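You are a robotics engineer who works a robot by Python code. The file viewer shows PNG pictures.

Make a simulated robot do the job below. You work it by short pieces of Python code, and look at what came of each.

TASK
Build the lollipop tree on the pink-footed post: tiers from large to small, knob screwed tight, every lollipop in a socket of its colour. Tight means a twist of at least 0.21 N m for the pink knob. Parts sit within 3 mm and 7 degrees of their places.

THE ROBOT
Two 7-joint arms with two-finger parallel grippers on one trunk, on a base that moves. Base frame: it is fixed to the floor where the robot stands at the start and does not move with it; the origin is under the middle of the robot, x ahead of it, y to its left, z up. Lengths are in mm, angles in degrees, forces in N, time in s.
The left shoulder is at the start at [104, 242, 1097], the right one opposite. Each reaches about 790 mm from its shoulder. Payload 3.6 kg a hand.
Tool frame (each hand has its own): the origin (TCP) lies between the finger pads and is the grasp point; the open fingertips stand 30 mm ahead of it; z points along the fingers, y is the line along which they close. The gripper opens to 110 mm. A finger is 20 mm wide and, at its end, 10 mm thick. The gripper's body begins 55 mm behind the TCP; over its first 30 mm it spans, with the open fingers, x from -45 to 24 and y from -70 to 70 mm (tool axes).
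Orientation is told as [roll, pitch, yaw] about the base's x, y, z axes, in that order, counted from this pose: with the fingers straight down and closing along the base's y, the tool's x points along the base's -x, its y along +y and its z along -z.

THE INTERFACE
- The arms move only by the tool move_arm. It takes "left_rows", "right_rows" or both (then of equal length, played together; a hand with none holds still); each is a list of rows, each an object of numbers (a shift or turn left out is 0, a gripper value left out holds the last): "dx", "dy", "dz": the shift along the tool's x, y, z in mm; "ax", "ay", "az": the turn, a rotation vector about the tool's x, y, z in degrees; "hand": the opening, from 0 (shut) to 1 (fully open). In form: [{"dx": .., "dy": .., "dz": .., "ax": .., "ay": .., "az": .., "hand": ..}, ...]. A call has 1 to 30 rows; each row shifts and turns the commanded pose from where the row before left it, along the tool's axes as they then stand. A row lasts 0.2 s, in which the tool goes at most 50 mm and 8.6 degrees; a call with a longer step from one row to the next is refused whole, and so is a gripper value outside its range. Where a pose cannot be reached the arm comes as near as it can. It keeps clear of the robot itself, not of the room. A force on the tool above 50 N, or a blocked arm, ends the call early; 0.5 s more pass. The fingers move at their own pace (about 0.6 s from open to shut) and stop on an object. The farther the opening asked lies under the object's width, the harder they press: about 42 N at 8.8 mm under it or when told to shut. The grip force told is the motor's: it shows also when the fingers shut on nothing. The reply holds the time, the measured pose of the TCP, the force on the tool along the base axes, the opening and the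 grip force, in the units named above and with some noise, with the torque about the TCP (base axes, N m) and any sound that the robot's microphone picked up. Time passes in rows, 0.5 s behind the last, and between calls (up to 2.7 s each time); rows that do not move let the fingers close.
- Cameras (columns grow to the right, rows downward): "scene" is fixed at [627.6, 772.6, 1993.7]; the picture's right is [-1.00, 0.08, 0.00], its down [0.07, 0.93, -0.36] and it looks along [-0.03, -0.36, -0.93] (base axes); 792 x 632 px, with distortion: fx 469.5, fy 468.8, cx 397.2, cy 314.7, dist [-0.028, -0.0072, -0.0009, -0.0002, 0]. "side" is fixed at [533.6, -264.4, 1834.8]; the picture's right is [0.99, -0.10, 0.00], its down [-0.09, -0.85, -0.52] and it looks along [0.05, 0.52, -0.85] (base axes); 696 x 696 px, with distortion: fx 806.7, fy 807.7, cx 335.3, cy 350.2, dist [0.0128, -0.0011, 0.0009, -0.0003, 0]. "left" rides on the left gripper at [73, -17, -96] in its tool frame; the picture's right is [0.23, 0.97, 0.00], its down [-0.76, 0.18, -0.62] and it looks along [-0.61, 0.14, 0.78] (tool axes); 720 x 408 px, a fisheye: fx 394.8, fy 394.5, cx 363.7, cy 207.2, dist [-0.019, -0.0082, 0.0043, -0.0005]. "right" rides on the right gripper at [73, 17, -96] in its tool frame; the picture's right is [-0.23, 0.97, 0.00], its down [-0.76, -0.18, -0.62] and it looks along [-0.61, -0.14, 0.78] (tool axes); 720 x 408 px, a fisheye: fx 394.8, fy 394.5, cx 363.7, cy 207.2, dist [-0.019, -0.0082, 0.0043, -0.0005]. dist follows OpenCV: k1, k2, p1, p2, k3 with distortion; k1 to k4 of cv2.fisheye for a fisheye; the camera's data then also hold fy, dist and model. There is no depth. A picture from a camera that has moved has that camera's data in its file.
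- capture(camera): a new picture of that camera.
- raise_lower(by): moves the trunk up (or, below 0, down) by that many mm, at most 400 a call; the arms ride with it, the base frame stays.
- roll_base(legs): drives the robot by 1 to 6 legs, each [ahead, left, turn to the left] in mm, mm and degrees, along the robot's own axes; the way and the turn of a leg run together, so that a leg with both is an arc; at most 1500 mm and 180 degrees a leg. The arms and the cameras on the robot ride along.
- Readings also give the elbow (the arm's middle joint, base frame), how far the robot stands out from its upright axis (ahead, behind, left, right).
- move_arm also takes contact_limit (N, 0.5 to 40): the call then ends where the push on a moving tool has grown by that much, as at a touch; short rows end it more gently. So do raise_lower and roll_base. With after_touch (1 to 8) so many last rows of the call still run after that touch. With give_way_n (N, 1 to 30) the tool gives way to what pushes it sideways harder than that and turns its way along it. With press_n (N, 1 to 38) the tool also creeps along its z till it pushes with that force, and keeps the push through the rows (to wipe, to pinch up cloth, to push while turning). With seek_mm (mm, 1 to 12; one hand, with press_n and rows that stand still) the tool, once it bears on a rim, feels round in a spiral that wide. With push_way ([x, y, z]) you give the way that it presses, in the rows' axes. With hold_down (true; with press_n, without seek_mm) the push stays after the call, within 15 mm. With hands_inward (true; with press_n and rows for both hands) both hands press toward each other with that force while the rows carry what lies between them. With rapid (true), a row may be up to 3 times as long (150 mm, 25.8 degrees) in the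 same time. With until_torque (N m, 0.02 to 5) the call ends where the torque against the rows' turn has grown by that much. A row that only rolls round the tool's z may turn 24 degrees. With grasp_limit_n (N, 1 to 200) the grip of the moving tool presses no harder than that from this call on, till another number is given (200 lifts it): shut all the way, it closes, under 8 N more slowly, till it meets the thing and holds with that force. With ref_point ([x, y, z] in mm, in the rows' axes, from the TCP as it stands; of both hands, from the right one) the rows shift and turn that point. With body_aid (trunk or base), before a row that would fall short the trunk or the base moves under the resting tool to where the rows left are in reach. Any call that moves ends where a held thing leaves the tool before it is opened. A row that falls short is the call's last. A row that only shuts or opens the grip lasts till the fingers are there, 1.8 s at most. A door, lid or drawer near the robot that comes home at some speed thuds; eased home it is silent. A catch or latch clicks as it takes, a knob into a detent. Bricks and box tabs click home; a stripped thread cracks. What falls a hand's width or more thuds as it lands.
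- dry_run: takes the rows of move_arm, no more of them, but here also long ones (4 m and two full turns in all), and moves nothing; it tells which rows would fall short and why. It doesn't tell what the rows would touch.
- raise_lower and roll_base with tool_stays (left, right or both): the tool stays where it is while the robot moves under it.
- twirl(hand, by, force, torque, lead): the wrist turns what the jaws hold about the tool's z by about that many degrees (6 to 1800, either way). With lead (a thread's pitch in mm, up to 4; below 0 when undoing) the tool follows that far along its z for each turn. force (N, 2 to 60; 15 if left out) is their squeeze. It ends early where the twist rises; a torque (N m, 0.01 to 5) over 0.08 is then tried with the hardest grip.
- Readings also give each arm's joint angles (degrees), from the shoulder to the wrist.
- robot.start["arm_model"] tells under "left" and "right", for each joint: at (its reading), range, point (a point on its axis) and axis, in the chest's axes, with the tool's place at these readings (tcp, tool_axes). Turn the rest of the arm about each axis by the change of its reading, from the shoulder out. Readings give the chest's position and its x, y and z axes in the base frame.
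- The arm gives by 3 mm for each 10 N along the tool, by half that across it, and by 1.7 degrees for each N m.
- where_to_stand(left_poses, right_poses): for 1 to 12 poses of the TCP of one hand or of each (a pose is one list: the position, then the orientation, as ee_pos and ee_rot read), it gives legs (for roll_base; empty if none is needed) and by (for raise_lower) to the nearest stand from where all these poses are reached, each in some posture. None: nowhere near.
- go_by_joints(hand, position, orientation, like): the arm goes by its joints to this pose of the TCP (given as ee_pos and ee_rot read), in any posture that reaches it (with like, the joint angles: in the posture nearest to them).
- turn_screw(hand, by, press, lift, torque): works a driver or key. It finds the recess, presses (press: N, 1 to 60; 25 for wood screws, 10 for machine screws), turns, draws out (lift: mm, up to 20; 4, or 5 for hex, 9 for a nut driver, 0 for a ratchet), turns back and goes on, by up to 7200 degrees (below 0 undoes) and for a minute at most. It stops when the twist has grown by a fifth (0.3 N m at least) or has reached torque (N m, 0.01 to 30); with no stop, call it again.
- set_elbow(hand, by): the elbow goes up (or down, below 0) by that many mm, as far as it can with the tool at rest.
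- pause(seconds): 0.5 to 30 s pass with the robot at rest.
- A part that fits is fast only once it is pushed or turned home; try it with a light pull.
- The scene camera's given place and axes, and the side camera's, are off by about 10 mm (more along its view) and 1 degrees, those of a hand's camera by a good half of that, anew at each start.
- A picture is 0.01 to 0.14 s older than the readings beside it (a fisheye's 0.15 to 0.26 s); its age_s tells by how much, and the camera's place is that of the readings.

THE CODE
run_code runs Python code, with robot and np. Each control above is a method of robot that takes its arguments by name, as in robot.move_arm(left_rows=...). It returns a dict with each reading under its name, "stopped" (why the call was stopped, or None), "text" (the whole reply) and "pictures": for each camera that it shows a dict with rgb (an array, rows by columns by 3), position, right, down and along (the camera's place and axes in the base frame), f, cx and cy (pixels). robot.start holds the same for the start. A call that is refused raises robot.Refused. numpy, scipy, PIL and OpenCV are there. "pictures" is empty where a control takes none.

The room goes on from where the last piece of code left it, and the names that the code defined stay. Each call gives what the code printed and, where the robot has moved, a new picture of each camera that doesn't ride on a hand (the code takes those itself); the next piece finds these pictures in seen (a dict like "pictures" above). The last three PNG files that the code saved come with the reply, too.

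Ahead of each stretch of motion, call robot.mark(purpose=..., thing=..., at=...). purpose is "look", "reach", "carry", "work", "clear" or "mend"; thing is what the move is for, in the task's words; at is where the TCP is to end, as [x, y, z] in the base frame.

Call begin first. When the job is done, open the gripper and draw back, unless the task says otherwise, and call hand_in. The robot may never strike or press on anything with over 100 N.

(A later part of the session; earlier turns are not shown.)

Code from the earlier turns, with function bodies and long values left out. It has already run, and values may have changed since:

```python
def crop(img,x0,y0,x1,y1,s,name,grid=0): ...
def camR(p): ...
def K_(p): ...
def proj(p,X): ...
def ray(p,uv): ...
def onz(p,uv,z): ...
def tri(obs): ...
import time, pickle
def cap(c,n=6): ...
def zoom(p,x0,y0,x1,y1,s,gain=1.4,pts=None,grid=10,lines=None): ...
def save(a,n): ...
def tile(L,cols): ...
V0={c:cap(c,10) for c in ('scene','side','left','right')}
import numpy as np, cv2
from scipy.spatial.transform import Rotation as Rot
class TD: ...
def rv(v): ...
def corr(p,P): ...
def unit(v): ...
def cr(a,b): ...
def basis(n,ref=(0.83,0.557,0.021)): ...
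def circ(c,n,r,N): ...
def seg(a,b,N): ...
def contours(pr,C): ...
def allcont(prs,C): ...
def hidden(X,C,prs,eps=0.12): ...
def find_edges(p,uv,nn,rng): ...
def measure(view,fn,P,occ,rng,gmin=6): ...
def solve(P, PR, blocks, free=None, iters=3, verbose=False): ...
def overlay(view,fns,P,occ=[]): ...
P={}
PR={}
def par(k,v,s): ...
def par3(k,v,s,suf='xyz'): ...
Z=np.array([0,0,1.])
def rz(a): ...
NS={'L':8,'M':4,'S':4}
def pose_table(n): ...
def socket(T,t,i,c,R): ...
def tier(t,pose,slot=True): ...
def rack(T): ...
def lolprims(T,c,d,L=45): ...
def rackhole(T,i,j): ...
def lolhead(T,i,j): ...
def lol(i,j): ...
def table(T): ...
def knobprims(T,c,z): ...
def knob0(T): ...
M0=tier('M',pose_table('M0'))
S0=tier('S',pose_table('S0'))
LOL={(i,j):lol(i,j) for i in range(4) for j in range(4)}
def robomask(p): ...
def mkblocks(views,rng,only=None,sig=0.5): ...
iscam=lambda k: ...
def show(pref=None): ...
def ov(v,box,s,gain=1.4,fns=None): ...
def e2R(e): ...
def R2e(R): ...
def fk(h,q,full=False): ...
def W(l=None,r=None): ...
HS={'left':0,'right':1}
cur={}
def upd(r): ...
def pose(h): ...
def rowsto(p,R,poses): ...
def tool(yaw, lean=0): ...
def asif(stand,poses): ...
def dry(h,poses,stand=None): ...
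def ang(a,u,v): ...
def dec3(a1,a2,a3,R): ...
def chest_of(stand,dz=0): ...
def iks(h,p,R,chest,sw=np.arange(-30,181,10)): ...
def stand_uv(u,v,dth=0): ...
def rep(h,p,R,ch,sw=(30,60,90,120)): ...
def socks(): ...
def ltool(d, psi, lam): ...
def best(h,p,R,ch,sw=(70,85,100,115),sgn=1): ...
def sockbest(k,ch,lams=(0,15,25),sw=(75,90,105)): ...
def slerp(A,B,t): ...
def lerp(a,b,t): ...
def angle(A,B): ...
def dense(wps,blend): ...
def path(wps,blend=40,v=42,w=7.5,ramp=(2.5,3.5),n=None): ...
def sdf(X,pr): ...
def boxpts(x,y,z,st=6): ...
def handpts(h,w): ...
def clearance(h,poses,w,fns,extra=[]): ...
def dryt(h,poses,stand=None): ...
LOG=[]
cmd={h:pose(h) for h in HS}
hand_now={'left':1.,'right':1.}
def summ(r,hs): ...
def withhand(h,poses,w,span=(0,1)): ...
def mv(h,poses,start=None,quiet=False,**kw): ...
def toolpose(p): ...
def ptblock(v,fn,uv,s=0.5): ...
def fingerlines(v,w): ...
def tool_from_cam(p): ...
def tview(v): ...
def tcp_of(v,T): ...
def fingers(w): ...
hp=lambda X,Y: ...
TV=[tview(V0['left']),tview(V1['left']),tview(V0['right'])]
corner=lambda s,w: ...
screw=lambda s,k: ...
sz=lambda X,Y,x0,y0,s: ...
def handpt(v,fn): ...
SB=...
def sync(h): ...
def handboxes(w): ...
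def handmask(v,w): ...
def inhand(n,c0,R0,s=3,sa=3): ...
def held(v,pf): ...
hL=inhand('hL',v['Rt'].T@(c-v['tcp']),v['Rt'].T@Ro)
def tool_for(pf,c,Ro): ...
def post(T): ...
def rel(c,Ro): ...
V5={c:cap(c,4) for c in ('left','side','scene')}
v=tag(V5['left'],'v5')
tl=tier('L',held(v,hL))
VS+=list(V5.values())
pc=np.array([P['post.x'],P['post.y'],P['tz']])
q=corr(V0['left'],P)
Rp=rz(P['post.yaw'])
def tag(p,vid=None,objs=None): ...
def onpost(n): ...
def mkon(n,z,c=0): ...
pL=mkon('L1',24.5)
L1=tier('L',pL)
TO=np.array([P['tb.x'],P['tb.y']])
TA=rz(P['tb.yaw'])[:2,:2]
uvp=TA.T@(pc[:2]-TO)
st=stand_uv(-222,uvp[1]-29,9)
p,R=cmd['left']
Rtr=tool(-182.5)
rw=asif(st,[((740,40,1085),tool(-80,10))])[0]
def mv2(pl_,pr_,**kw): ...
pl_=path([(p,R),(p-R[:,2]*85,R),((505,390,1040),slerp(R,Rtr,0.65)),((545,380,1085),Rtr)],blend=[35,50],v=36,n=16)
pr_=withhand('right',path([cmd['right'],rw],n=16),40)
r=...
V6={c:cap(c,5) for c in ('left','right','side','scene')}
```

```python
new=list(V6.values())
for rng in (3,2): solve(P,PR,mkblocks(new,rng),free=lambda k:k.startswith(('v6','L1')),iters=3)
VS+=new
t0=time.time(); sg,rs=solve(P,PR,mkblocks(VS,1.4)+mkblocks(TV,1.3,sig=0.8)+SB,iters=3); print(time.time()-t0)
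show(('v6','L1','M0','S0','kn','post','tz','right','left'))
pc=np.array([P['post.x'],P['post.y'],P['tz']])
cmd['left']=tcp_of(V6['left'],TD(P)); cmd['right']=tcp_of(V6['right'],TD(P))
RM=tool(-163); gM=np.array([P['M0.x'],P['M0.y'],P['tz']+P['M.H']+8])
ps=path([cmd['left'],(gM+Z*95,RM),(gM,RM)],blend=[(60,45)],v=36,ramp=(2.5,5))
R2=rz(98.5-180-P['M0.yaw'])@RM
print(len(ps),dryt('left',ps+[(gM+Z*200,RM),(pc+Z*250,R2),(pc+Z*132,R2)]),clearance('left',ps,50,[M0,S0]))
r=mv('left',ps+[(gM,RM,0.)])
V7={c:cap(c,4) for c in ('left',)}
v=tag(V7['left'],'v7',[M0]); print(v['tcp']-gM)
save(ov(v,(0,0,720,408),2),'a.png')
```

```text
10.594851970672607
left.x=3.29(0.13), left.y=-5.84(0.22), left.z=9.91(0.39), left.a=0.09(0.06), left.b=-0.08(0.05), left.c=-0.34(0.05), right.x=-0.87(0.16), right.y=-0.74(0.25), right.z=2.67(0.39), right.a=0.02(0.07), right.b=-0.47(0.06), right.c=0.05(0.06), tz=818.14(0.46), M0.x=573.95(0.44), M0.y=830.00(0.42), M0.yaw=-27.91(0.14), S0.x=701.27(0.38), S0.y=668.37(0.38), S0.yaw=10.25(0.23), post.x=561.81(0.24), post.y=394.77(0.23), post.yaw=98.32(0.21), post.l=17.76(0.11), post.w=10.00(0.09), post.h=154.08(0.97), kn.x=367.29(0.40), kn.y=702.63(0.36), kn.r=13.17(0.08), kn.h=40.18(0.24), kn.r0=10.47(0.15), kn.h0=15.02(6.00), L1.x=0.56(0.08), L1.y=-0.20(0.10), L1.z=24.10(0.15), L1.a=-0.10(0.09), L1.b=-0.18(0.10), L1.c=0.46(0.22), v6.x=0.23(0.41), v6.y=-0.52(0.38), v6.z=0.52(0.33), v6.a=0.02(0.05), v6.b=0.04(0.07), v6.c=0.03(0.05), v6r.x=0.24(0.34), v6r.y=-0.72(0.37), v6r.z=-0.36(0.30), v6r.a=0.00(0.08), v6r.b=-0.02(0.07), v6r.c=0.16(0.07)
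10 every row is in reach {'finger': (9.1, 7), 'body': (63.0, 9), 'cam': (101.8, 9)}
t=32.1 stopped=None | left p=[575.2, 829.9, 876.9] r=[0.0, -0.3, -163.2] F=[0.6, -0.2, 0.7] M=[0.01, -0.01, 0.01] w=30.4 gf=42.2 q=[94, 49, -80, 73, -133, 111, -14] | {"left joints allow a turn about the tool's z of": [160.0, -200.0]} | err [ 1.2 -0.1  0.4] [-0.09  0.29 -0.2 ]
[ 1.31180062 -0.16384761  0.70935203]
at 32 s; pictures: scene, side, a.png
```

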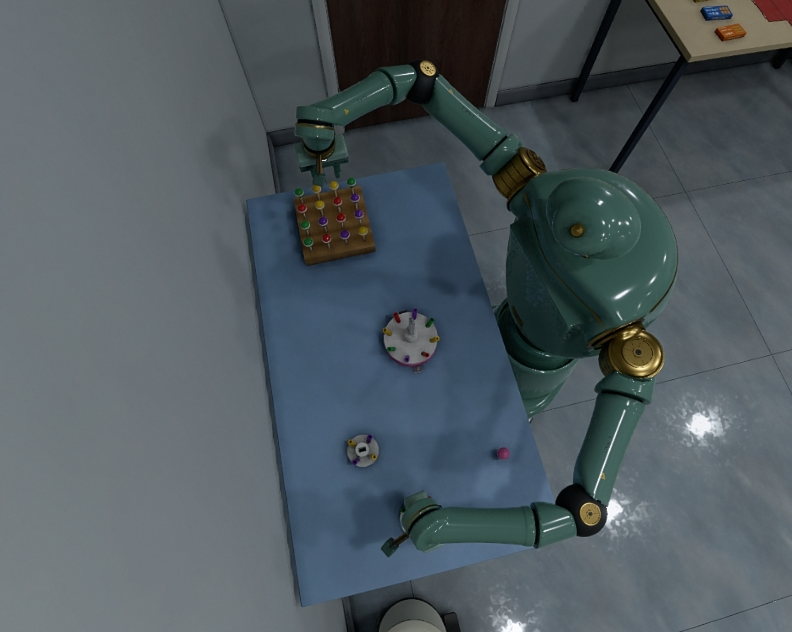

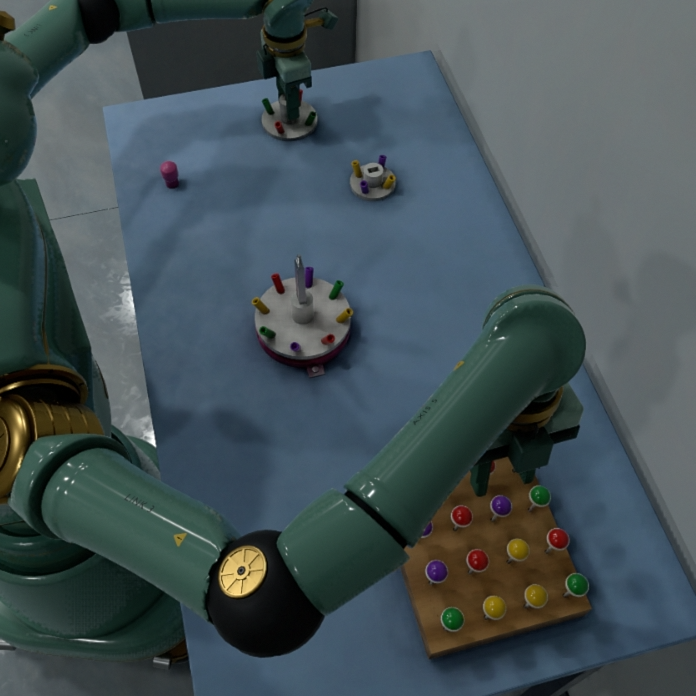

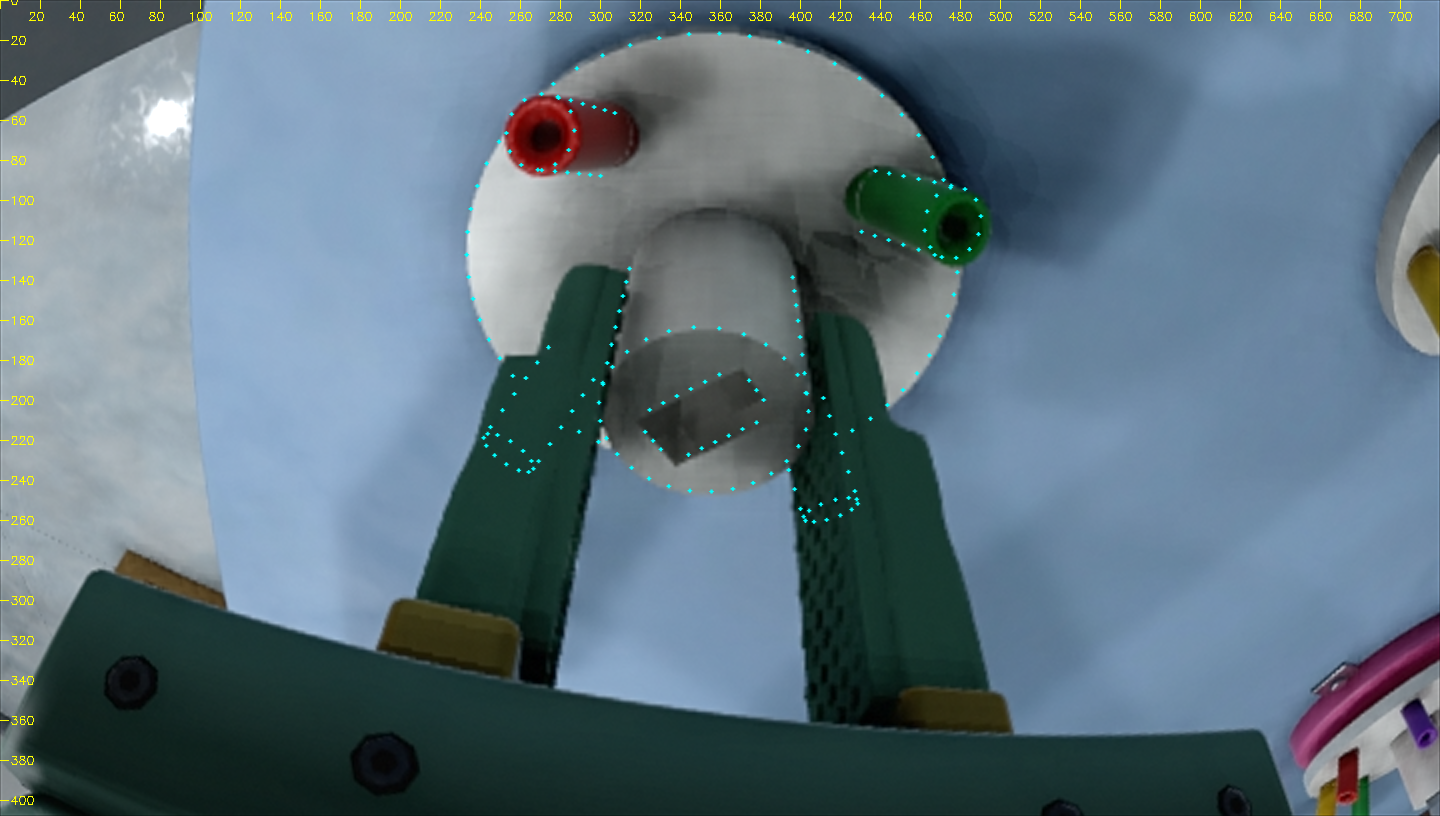

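```python
def fit(views,pref,rngs=(4,2.5,1.5),only=None,extra=[]):
    for rng in rngs: o=solve(P,PR,mkblocks(views,rng,only=only)+extra,free=lambda k:k.startswith(pref),iters=3)
    sg.update(o[0]); return o
c,Ro=pose_table('M0')(TD(P))
hM=inhand('hM',v['Rt'].T@(c-v['tcp']),v['Rt'].T@Ro,2,1)
v['objs']=[tier('M',held(v,hM)),L1,post,S0,table]
fit([v],('hM','v7')); show(('hM','v7')); VS.append(v)
c,Ro=held(v,hM)(TD(P)); print(c,Rot.from_matrix(Ro).as_euler('xyz',degrees=True))
cmd['left']=tcp_of(v,TD(P)); RpM=rz(98.4-180)
dirn=unit(np.r_[pc[:2]-c[:2],0])
w1=(cmd['left'][0]+Z*130,cmd['left'][1]); w2=tool_for(hM,pc+Z*205-dirn*60,RpM); w3=tool_for(hM,pc+Z*180,RpM)
ps=path([cmd['left'],w1,w2,w3],blend=[(90,130),(90,50)],v=42,ramp=(2.5,5))
def heldclear(ps,pf,pts,fns):
    ch,Rh=pf(TD(P)); prs=[pr for f in fns for pr in f(TD(P))]
    return [round(float(min(sdf(p+(ch+pts@Rh.T)@R.T,pr).min() for pr in prs))) for p,R in [x[:2] for x in ps]]
disc=np.vstack([circ(np.zeros(3),Z,r_,24)[0] for r_ in (0.1,12,25,38,52)])
print(len(ps),dryt('left',ps),heldclear(ps,hM,disc,[post,L1,S0]))
robot.mark(purpose='carry',thing='middle tier',at=tool_for(hM,pc+Z*74.3,RpM)[0].round().tolist())
r=mv('left',ps)
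V8={c:cap(c,4) for c in ('left','side','scene')}
v=tag(V8['left'],'v8'); tm=tier('M',held(v,hM)); v['objs']=[tm,L1,post,table]; tag(V8['side'],None,[tm,L1,post]); tag(V8['scene'],None,[tm,L1,post])
fit(list(V8.values()),('v8','hM')); show(('v8','hM')); print(rel(*held(v,hM)(TD(P))))
save(ov(v,(0,0,720,408),2),'a.png')
save(tile([ov(V8['side'],(220,160,380,390),4),ov(V8['scene'],(365,275,455,380),8)],2),'b.png')
```

```text
v7.x=-0.72(0.30), v7.y=0.86(0.25), v7.z=-1.34(0.18), v7.a=0.00(0.03), v7.b=0.24(0.08), v7.c=0.08(0.03), hM.x=-0.52(0.07), hM.y=0.00(0.05), hM.z=57.82(0.10), hM.a=0.13(0.08), hM.b=-0.07(0.12), hM.c=-0.55(0.10)
[573.26308795 830.49257279 818.37085505] [ -0.06270609   0.35574938 -27.28289102]
18 every row is in reach [116, 116, 120, 124, 127, 129, 132, 139, 148, 146, 113, 82, 50, 26, 21, 15, 11, 9]
t=36.0 stopped=None | left p=[561.8, 394.3, 1058.1] r=[0.1, 0.3, 142.8] F=[0.1, 0.0, -1.0] M=[0.02, 0.02, -0.04] w=30.4 gf=41.7 q=[116, 4, -77, 87, -126, 131, -17] | {"left joints allow a turn about the tool's z of": [160.0, -210.0]} | err [-0.5 -0.1  2.1] [-0.29 -0.28  0.23]
hM.x=-0.63(0.08), hM.y=0.04(0.06), hM.z=58.09(0.11), hM.a=-0.03(0.13), hM.b=0.09(0.14), hM.c=-0.31(0.09), v8.x=1.38(0.15), v8.y=-1.54(0.17), v8.z=-0.52(0.20), v8.a=0.20(0.03), v8.b=0.13(0.04), v8.c=0.06(0.06)
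(array([-1.800e-01, -1.000e+00,  1.805e+02]), array([  0.14,  -0.35, -81.7 ]))
at 36 s; pictures: scene, side, a.png, b.png
```

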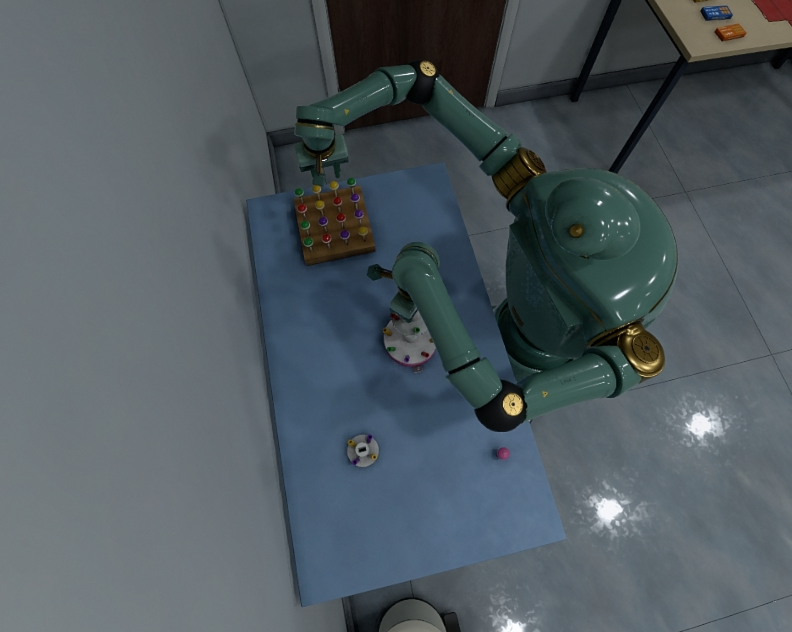

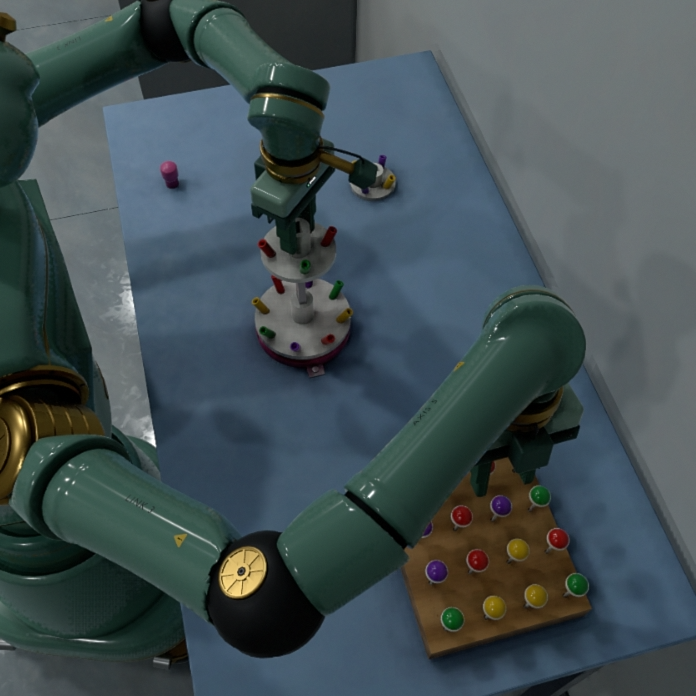

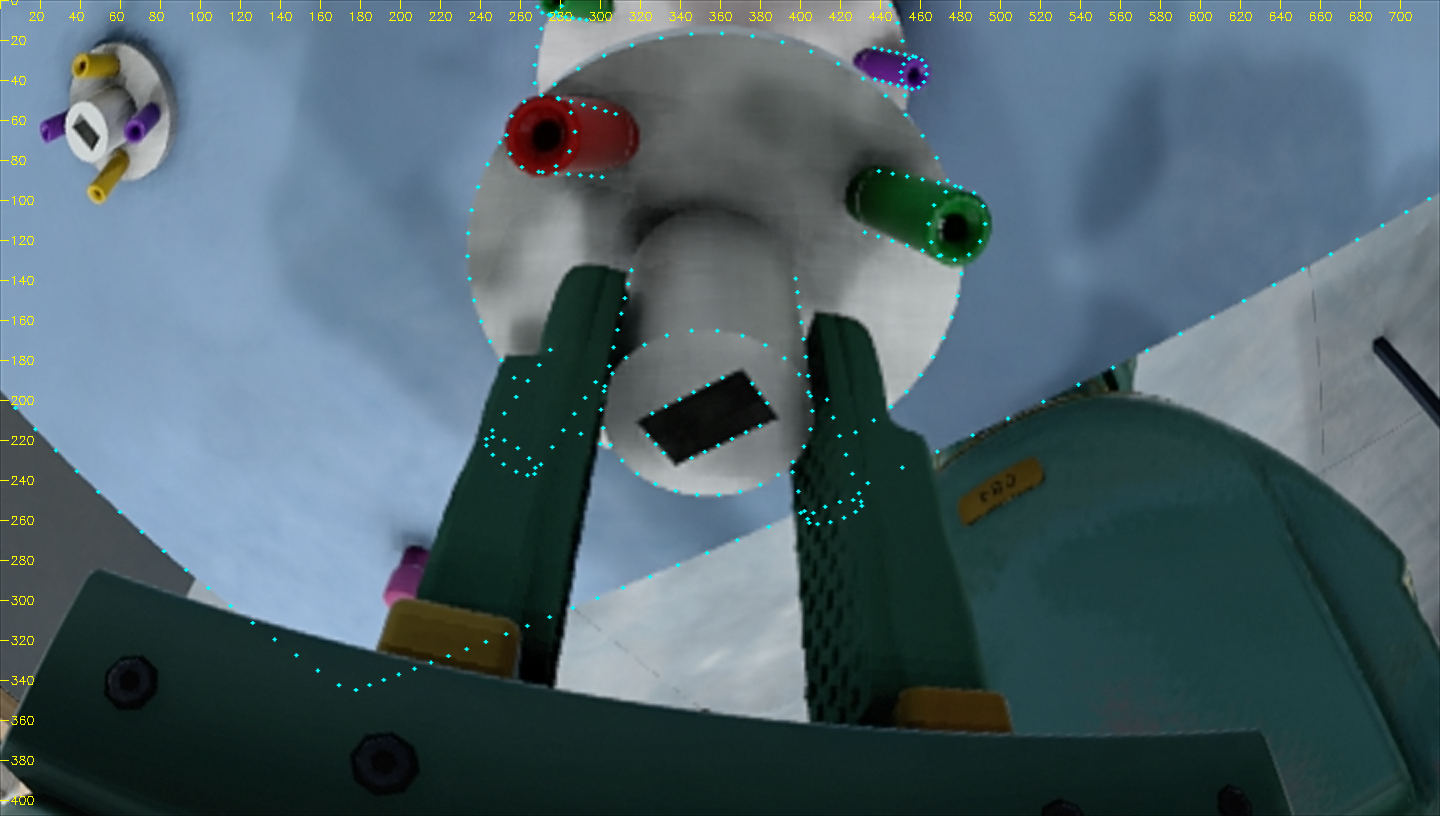

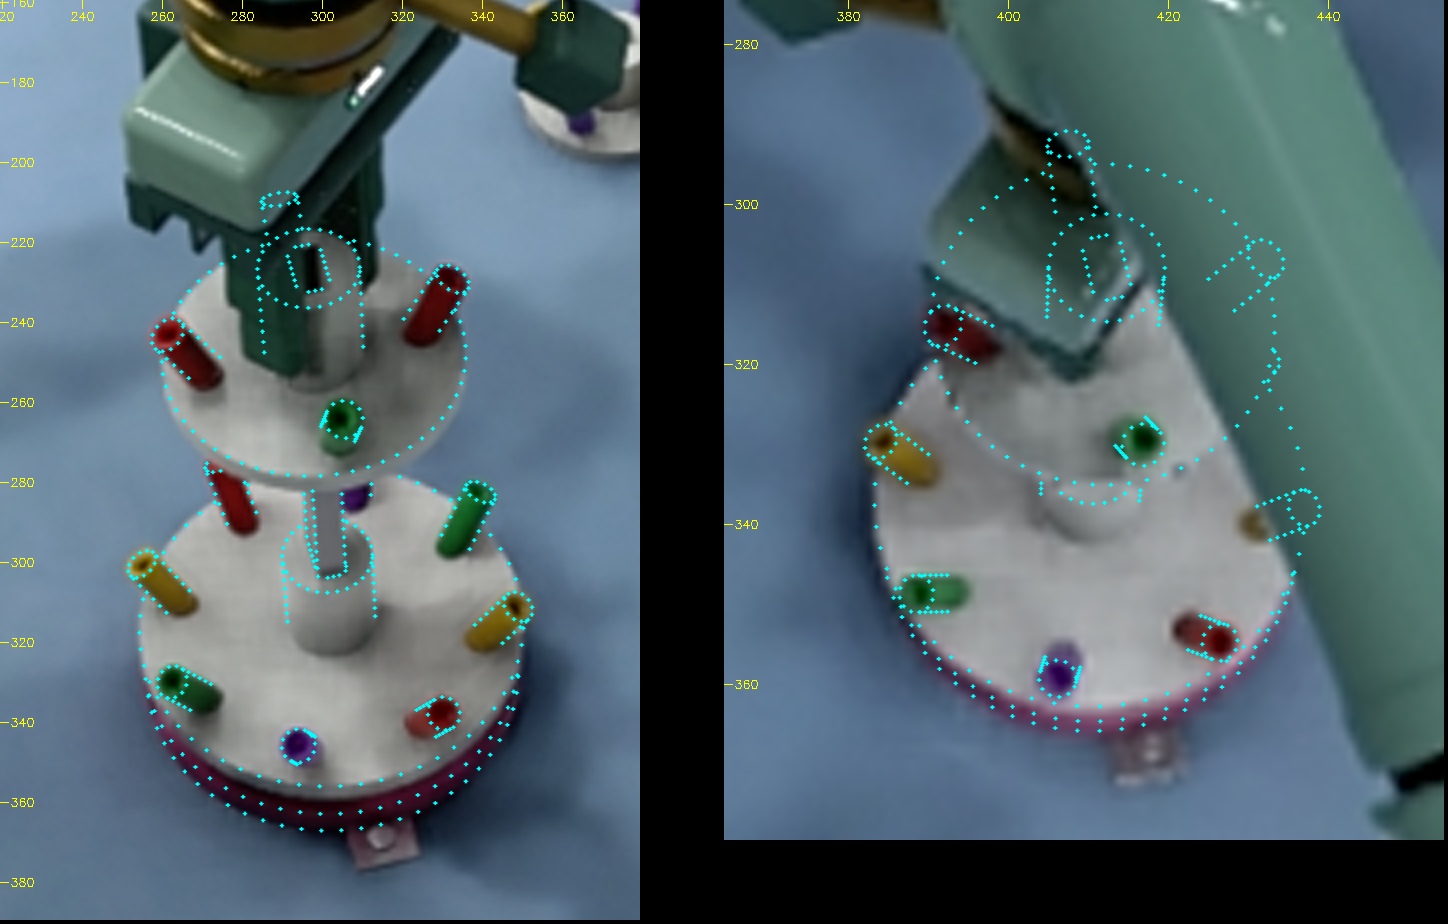

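```python
for t in 'LMS': par(t+'.tilt',P['tilt'],5); par(t+'.zt',P['zt'],2)
def socket(T,t,i,c,R):
    a=np.radians(T[t+'.ph']+360/NS[t]*i); e=R@np.array([np.cos(a),np.sin(a),0]); z=R[:,2]; tl=np.radians(T[t+'.tilt'])
    return c+e*T[t+'.rt']+z*T[t+'.zt'], e*np.sin(tl)+z*np.cos(tl)
V8['left']['objs']+= [S0]
def robomask(p):
    a=p['rgb']; R_,G,B=a[...,0],a[...,1],a[...,2]
    m=((G>R_*1.2)&(G>B*0.93)&(G<B*1.6))
    if p['cam'] in HS: m|=(a.max(2)<22)
    k=9 if p['cam'] in HS else 5
    m=cv2.morphologyEx(m.astype(np.uint8),cv2.MORPH_OPEN,np.ones((k,k),np.uint8))
    return cv2.dilate(m,np.ones((7,7),np.uint8))>0
for c in ('side','scene'): tag(V8[c])
VS+=list(V8.values())
for rng in (3,1.5):
    sg,rs=solve(P,PR,mkblocks(VS[:-4],1.4)+mkblocks(VS[-4:],rng)+mkblocks(TV,1.3,sig=0.8)+SB,iters=3)
show(('v7','v8','hM','L.','M.','S.','L1','post','left','rs'))
pc=np.array([P['post.x'],P['post.y'],P['tz']]); print(rel(*held(v,hM)(TD(P))))
save(ov(v,(220,0,520,260),4),'a.png')
m=V8['scene']['mask']; save(np.hstack([(V8['scene']['rgb']*(1-0.6*m[...,None]))[:,200:600],(V8['side']['rgb']*(1-0.6*V8['side']['mask'][...,None]))[:632]]).astype(np.uint8),'b.png')
```

```text
left.x=3.40(0.12), left.y=-6.05(0.21), left.z=9.57(0.34), left.a=0.03(0.05), left.b=-0.11(0.05), left.c=-0.36(0.05), rs=5.85(0.01), L.R=69.99(0.05), L.H=50.40(0.14), L.rt=68.32(0.04), L.ph=22.50(0.05), M.R=49.13(0.06), M.H=50.37(0.16), M.rt=46.19(0.07), M.ph=-0.00(0.05), S.R=38.20(0.08), S.H=34.20(0.19), S.rt=35.03(0.11), S.ph=45.00(0.05), post.x=561.87(0.20), post.y=394.84(0.20), post.yaw=98.40(0.20), post.l=17.68(0.11), post.w=9.99(0.08), post.h=154.07(0.97), L1.x=0.51(0.07), L1.y=-0.24(0.09), L1.z=24.12(0.13), L1.a=-0.09(0.07), L1.b=-0.08(0.08), L1.c=0.33(0.20), v7.x=-0.77(0.37), v7.y=0.50(0.35), v7.z=-0.88(0.27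), v7.a=0.03(0.05), v7.b=0.16(0.09), v7.c=0.04(0.06), hM.x=-0.40(0.24), hM.y=-0.01(0.07), hM.z=57.78(0.38), hM.a=0.16(0.08), hM.b=0.01(0.13), hM.c=-0.17(0.10), v8.x=0.90(0.27), v8.y=-1.40(0.26), v8.z=0.21(0.24), v8.a=0.21(0.05), v8.b=0.00(0.05), v8.c=0.08(0.05), L.tilt=28.38(0.17), L.zt=31.77(0.12), M.tilt=23.85(0.43), M.zt=32.06(0.18), S.tilt=21.25(0.84), S.zt=33.10(0.20)
(array([-1.7000e-01, -1.0200e+00,  1.8103e+02]), array([  0.35,  -0.16, -81.82]))
at 36 s; pictures: a.png, b.png
```

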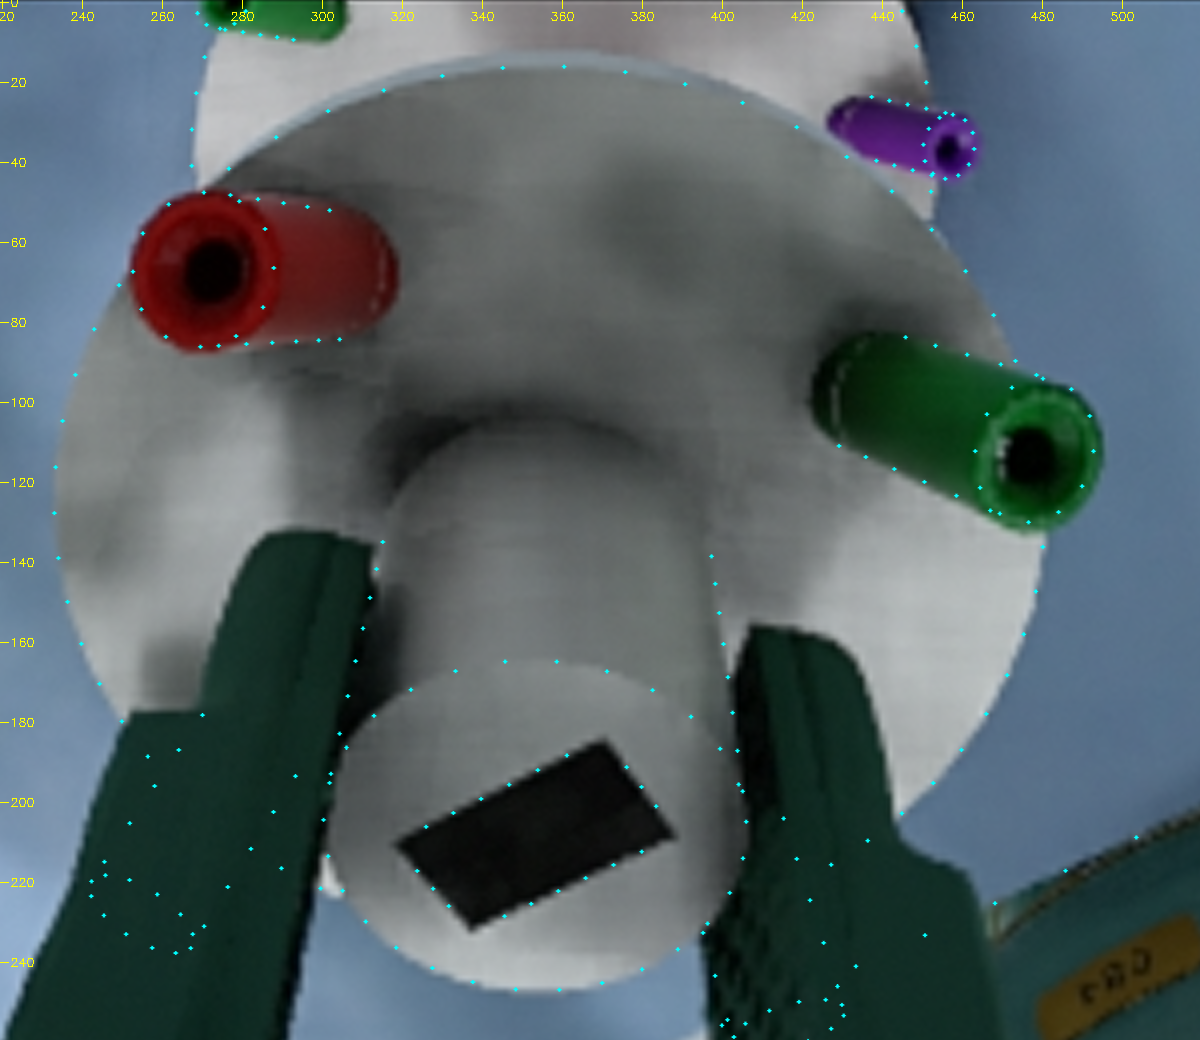

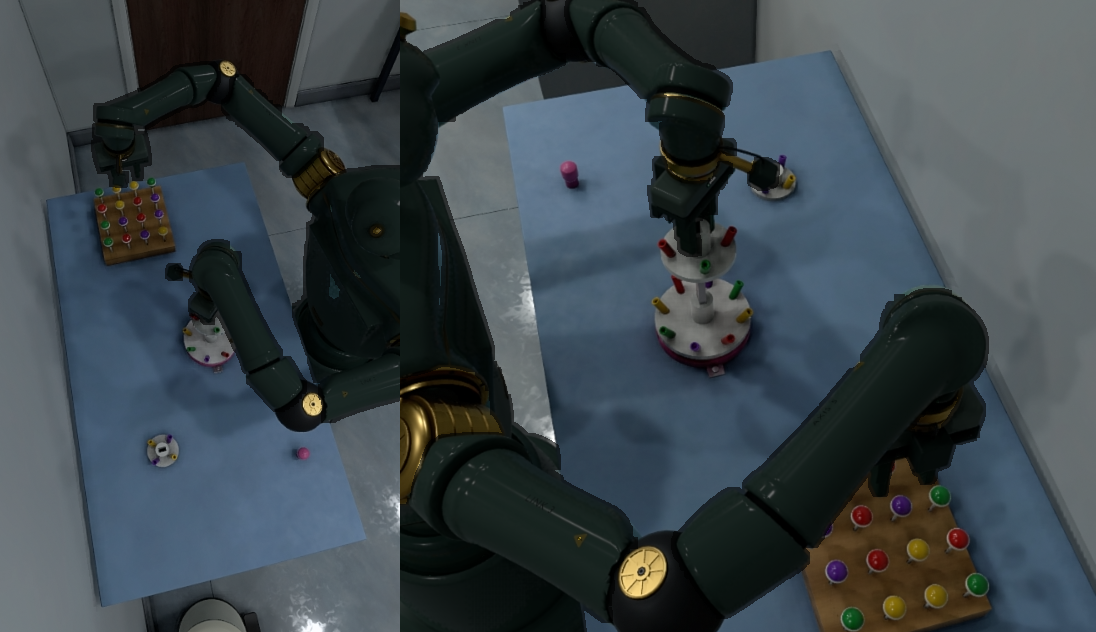

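```python
cmd['left']=tcp_of(v,TD(P)); off=np.array([0.25,-0.1,0])
zs=[176,171,165,160,157.5,155,152.5,149]+list(np.linspace(149,80,9)[1:])+[77,75,73.5,72,70.5,69]
ps=[tool_for(hM,pc+off+Z*z,RpM) for z in zs]
r=mv('left',ps,contact_limit=8)
V9={c:cap(c,4) for c in ('left','side','scene')}
v=tag(V9['left'],'v9'); tm=tier('M',held(v,hM)); v['objs']=[tm,L1,post,table,knob0]; tag(V9['side'],None,[tm,L1,post]); tag(V9['scene'],None,[tm,L1,post])
fit(list(V9.values()),('v9',)); show(('v9',)); print(rel(*held(v,hM)(TD(P))))
save(ov(v,(0,0,720,408),2),'a.png')
```

```text
t=42.1 stopped=stopped in row 22 (left hand): the force on the tool changed by as much as was asked; the commanded pose now lies on the row's line, as far along as the tool got | left p=[562.9, 394.9, 950.7] r=[-0.2, -0.2, 142.7] F=[-1.7, 0.0, 0.2] M=[-0.01, 0.11, 0.01] w=30.4 gf=41.6 q=[103, 5, -81, 93, -133, 123, -10] | {"left joints allow a turn about the tool's z of": [170.0, -200.0], 'stopped in row 22 (left hand)': "the force on the tool changed by as much as was asked; the commanded pose now lies on the row's line, as far along as the tool got"} | err [0.3 0.5 5.4] [ 0.22 -0.15 -0.25]
v9.x=1.19(0.14), v9.y=-0.79(0.12), v9.z=-0.17(0.14), v9.a=0.03(0.04), v9.b=0.09(0.05), v9.c=0.06(0.04)
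(array([2.800e-01, 2.000e-02, 7.409e+01]), array([ 9.00e-02,  6.00e-02, -8.17e+01]))
at 42 s; pictures: scene, side, a.png
```

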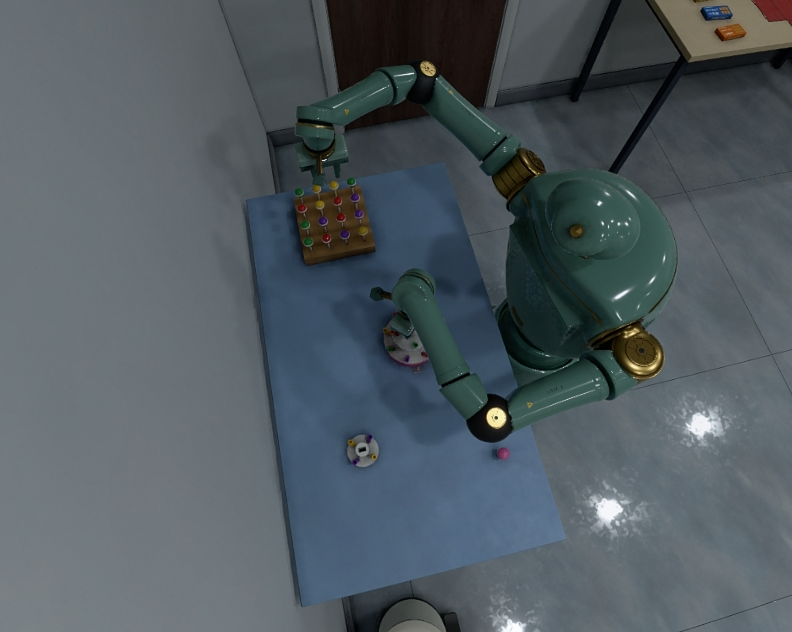

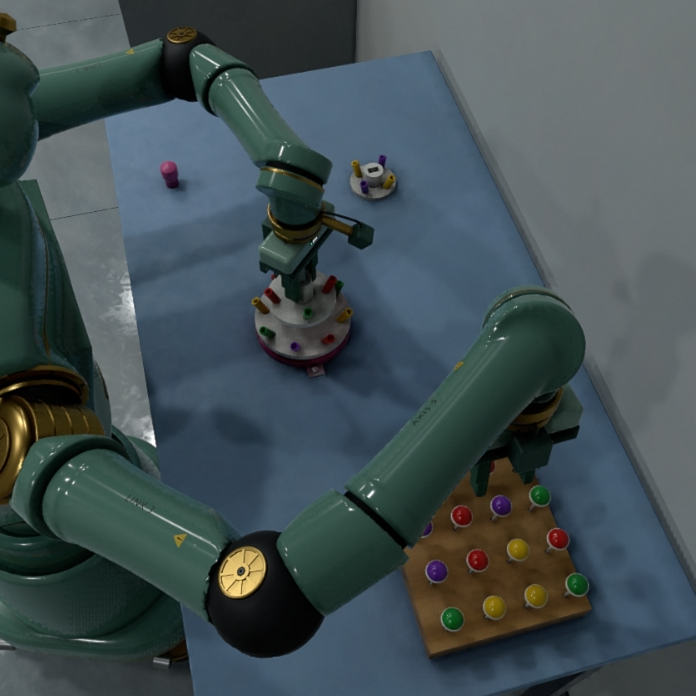

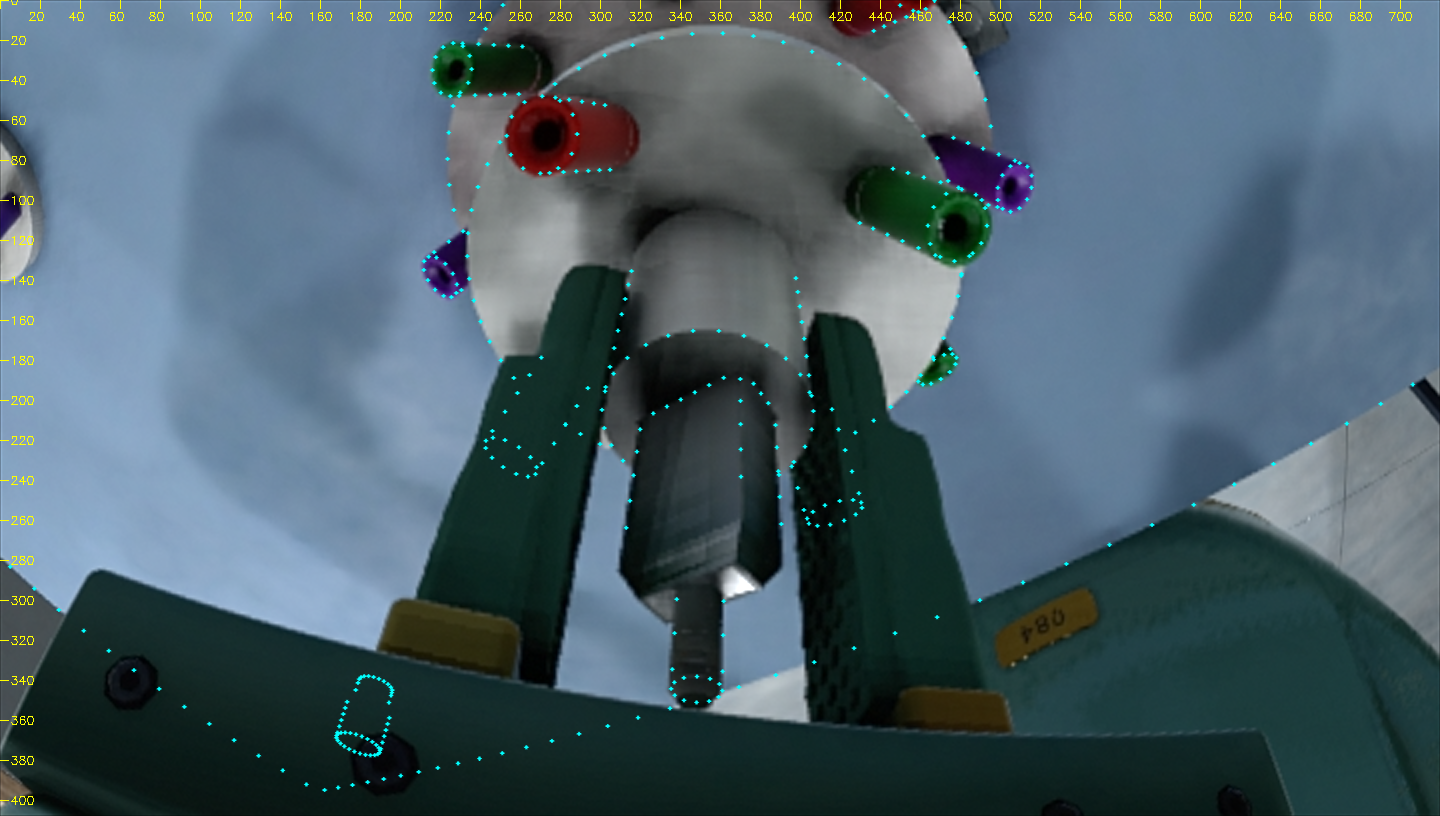

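```python
VS+=list(V9.values())
save(zoom(v,310,255,395,360,10,gain=2.2,grid=10),'b.png')
q=corr(v,P); print([(z,proj(q,pc+Z*z).round(1).tolist()) for z in (154,157,160,165,170,172)])
pM=mkon('M1',74.2,-180); M1=tier('M',pM)
cmd['left']=tcp_of(v,TD(P)); p,R=cmd['left']
RS=tool(P['S0.yaw']-180); gS=np.array([P['S0.x'],P['S0.y'],P['tz']+P['S.H']+14])
ps=path([(p,R),(p+Z*125,R),(gS+Z*150,RS),(gS+Z*70,RS),(gS,RS)],blend=[(45,60),(100,40),(10,10)],v=42,ramp=(2.5,6))
R2=rz(98.4-180-P['S0.yaw'])@RS
print(len(ps),dryt('left',ps+[(gS+Z*130,RS),(pc+Z*240,R2),(pc+Z*172,R2)]),clearance('left',ps,46,[post,M1,L1]),clearance('left',ps,46,[S0]))
```

```text
[(154, [[350.2, 285.4]]), (157, [[349.8, 294.8]]), (160, [[349.4, 304.6]]), (165, [[348.8, 321.8]]), (170, [[348.1, 340.0]]), (172, [[347.8, 347.6]])]
19 every row is in reach {'finger': (6.9, 0), 'body': (23.9, 0), 'cam': (76.3, 0)} {'finger': (4.9, 18), 'body': (68.0, 18), 'cam': (104.0, 18)}
at 42 s; pictures: scene, side, b.png
```

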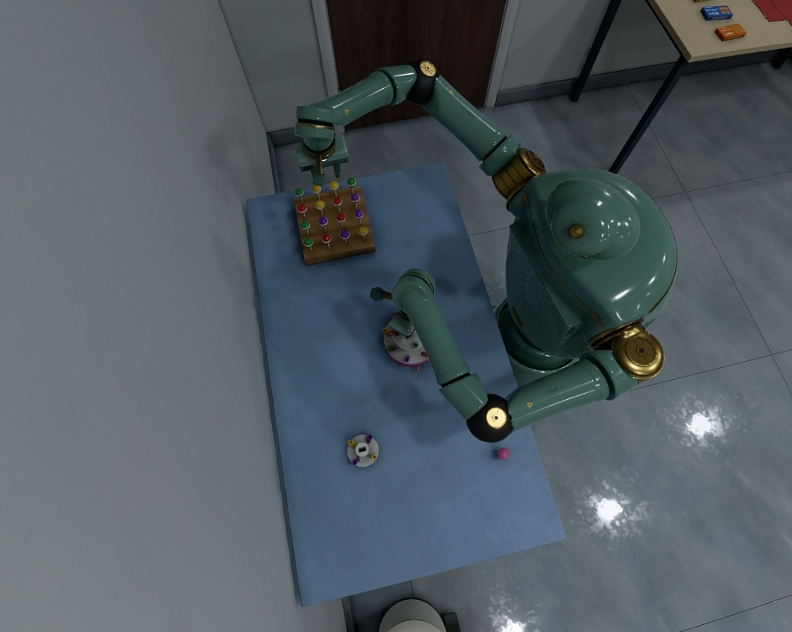

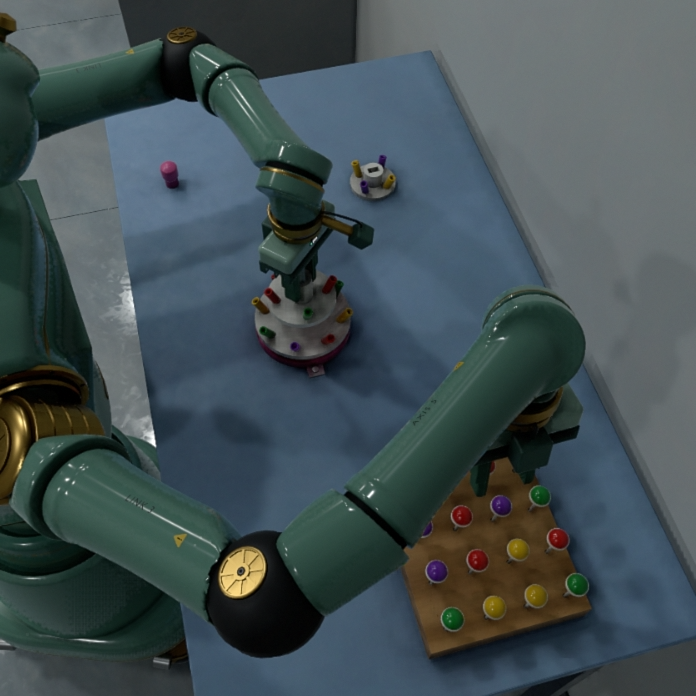

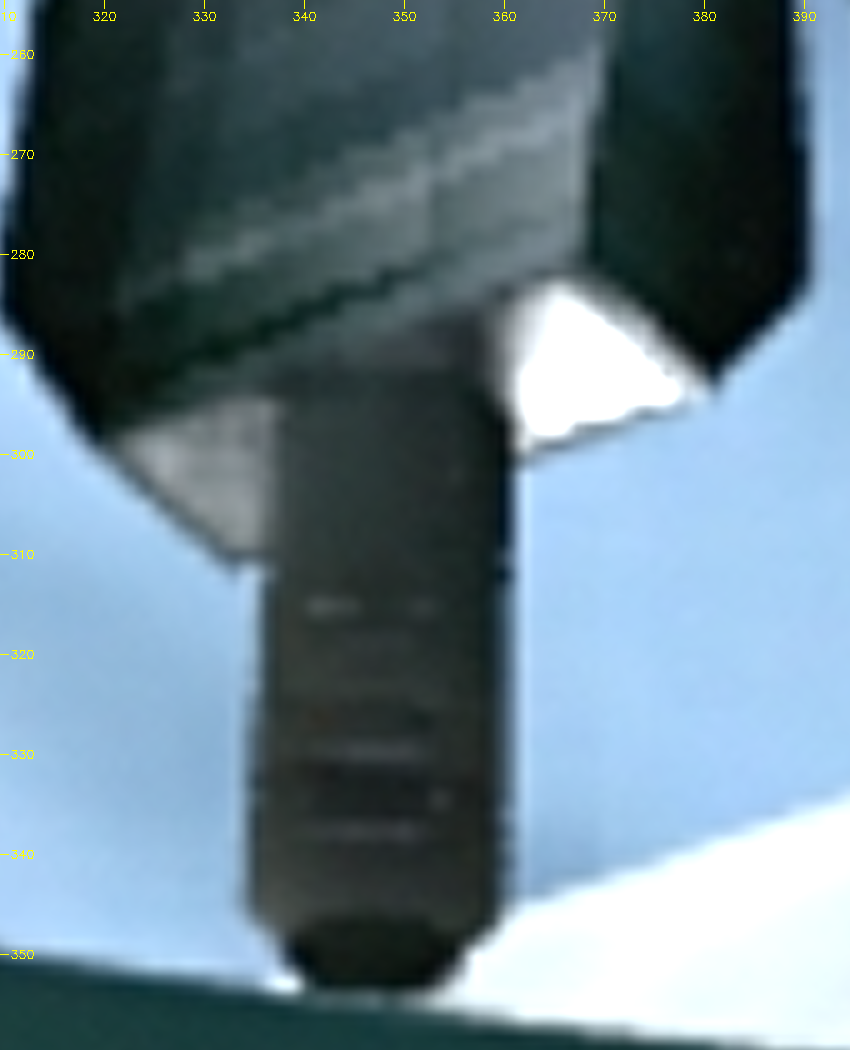

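```python
P['stud.h']=17.5
robot.mark(purpose='clear',thing='middle tier',at=(p+Z*100).round().tolist())
r=mv('left',[(p,R,46/110)])
robot.mark(purpose='reach',thing='small tier',at=gS.round().tolist())
r=mv('left',ps+[(gS,RS,0.)])
V10={c:cap(c,4) for c in ('left','side','scene')}
v=tag(V10['left'],'v10'); print(v['tcp']-gS)
c,Ro=pose_table('S0')(TD(P))
hS=inhand('hS',v['Rt'].T@(c-v['tcp']),v['Rt'].T@Ro,2,1)
ts=tier('S',held(v,hS)); v['objs']=[ts,L1,M1,post,table,knob0]
tag(V10['side'],None,[ts,L1,M1,post]); tag(V10['scene'],None,[ts,L1,M1,post])
fit(list(V10.values()),('v10','hS','M1','S.tilt','S.rt','S.zt'),rngs=(5,4,2.5,1.5)); show(('v10','hS','M1','S.'))
c,Ro=held(v,hS)(TD(P)); print(c,Rot.from_matrix(Ro).as_euler('xyz',degrees=True))
save(ov(v,(0,0,720,408),2),'a.png')
```

```text
t=42.8 stopped=None | left p=[563.3, 395.1, 950.2] r=[-0.1, -0.3, 142.7] F=[-0.2, -0.2, 0.1] M=[0.01, 0.0, 0.02] w=46.6 gf=0.0 q=[103, 5, -81, 93, -133, 123, -10] | {'left_mean force': [-0.78, 0.2, -0.41], 'right_mean force': [0.01, 0.0, 0.41], "left joints allow a turn about the tool's z of": [170.0, -200.0]} | err [ 0.7  0.6 -0.2] [ 0.13  0.08 -0.14]
t=47.6 stopped=None | left p=[700.8, 668.0, 867.0] r=[0.0, -0.2, -170.0] F=[-0.1, -1.0, -0.7] M=[0.02, -0.02, 0.03] w=30.0 gf=42.2 q=[96, 16, -82, 46, -135, 109, -13] | {"left joints allow a turn about the tool's z of": [160.0, -190.0]} | err [-0.6  0.1  0.3] [-0.03  0.2  -0.14]
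[-1.18036453  0.91760255  0.1061065 ]
S.R=38.20(0.08), S.H=34.20(0.19), S.rt=34.55(0.10), S.ph=45.00(0.05), S.tilt=18.87(0.46), S.zt=31.71(0.20), M1.x=0.29(0.11), M1.y=-0.11(0.14), M1.z=74.36(0.19), M1.a=-0.05(0.18), M1.b=-0.02(0.19), M1.c=-180.25(0.15), v10.x=0.30(0.25), v10.y=0.11(0.35), v10.z=-0.67(0.32), v10.a=0.21(0.07), v10.b=-0.16(0.11), v10.c=-0.01(0.04), hS.x=-0.05(0.09), hS.y=0.11(0.07), hS.z=46.61(0.12), hS.a=-0.24(0.15), hS.b=-0.40(0.17), hS.c=0.36(0.12)
[700.8346529  669.32916221 819.2388802 ] [-0.05674744  0.19870179  9.76947871]
at 48 s; pictures: scene, side, a.png
```

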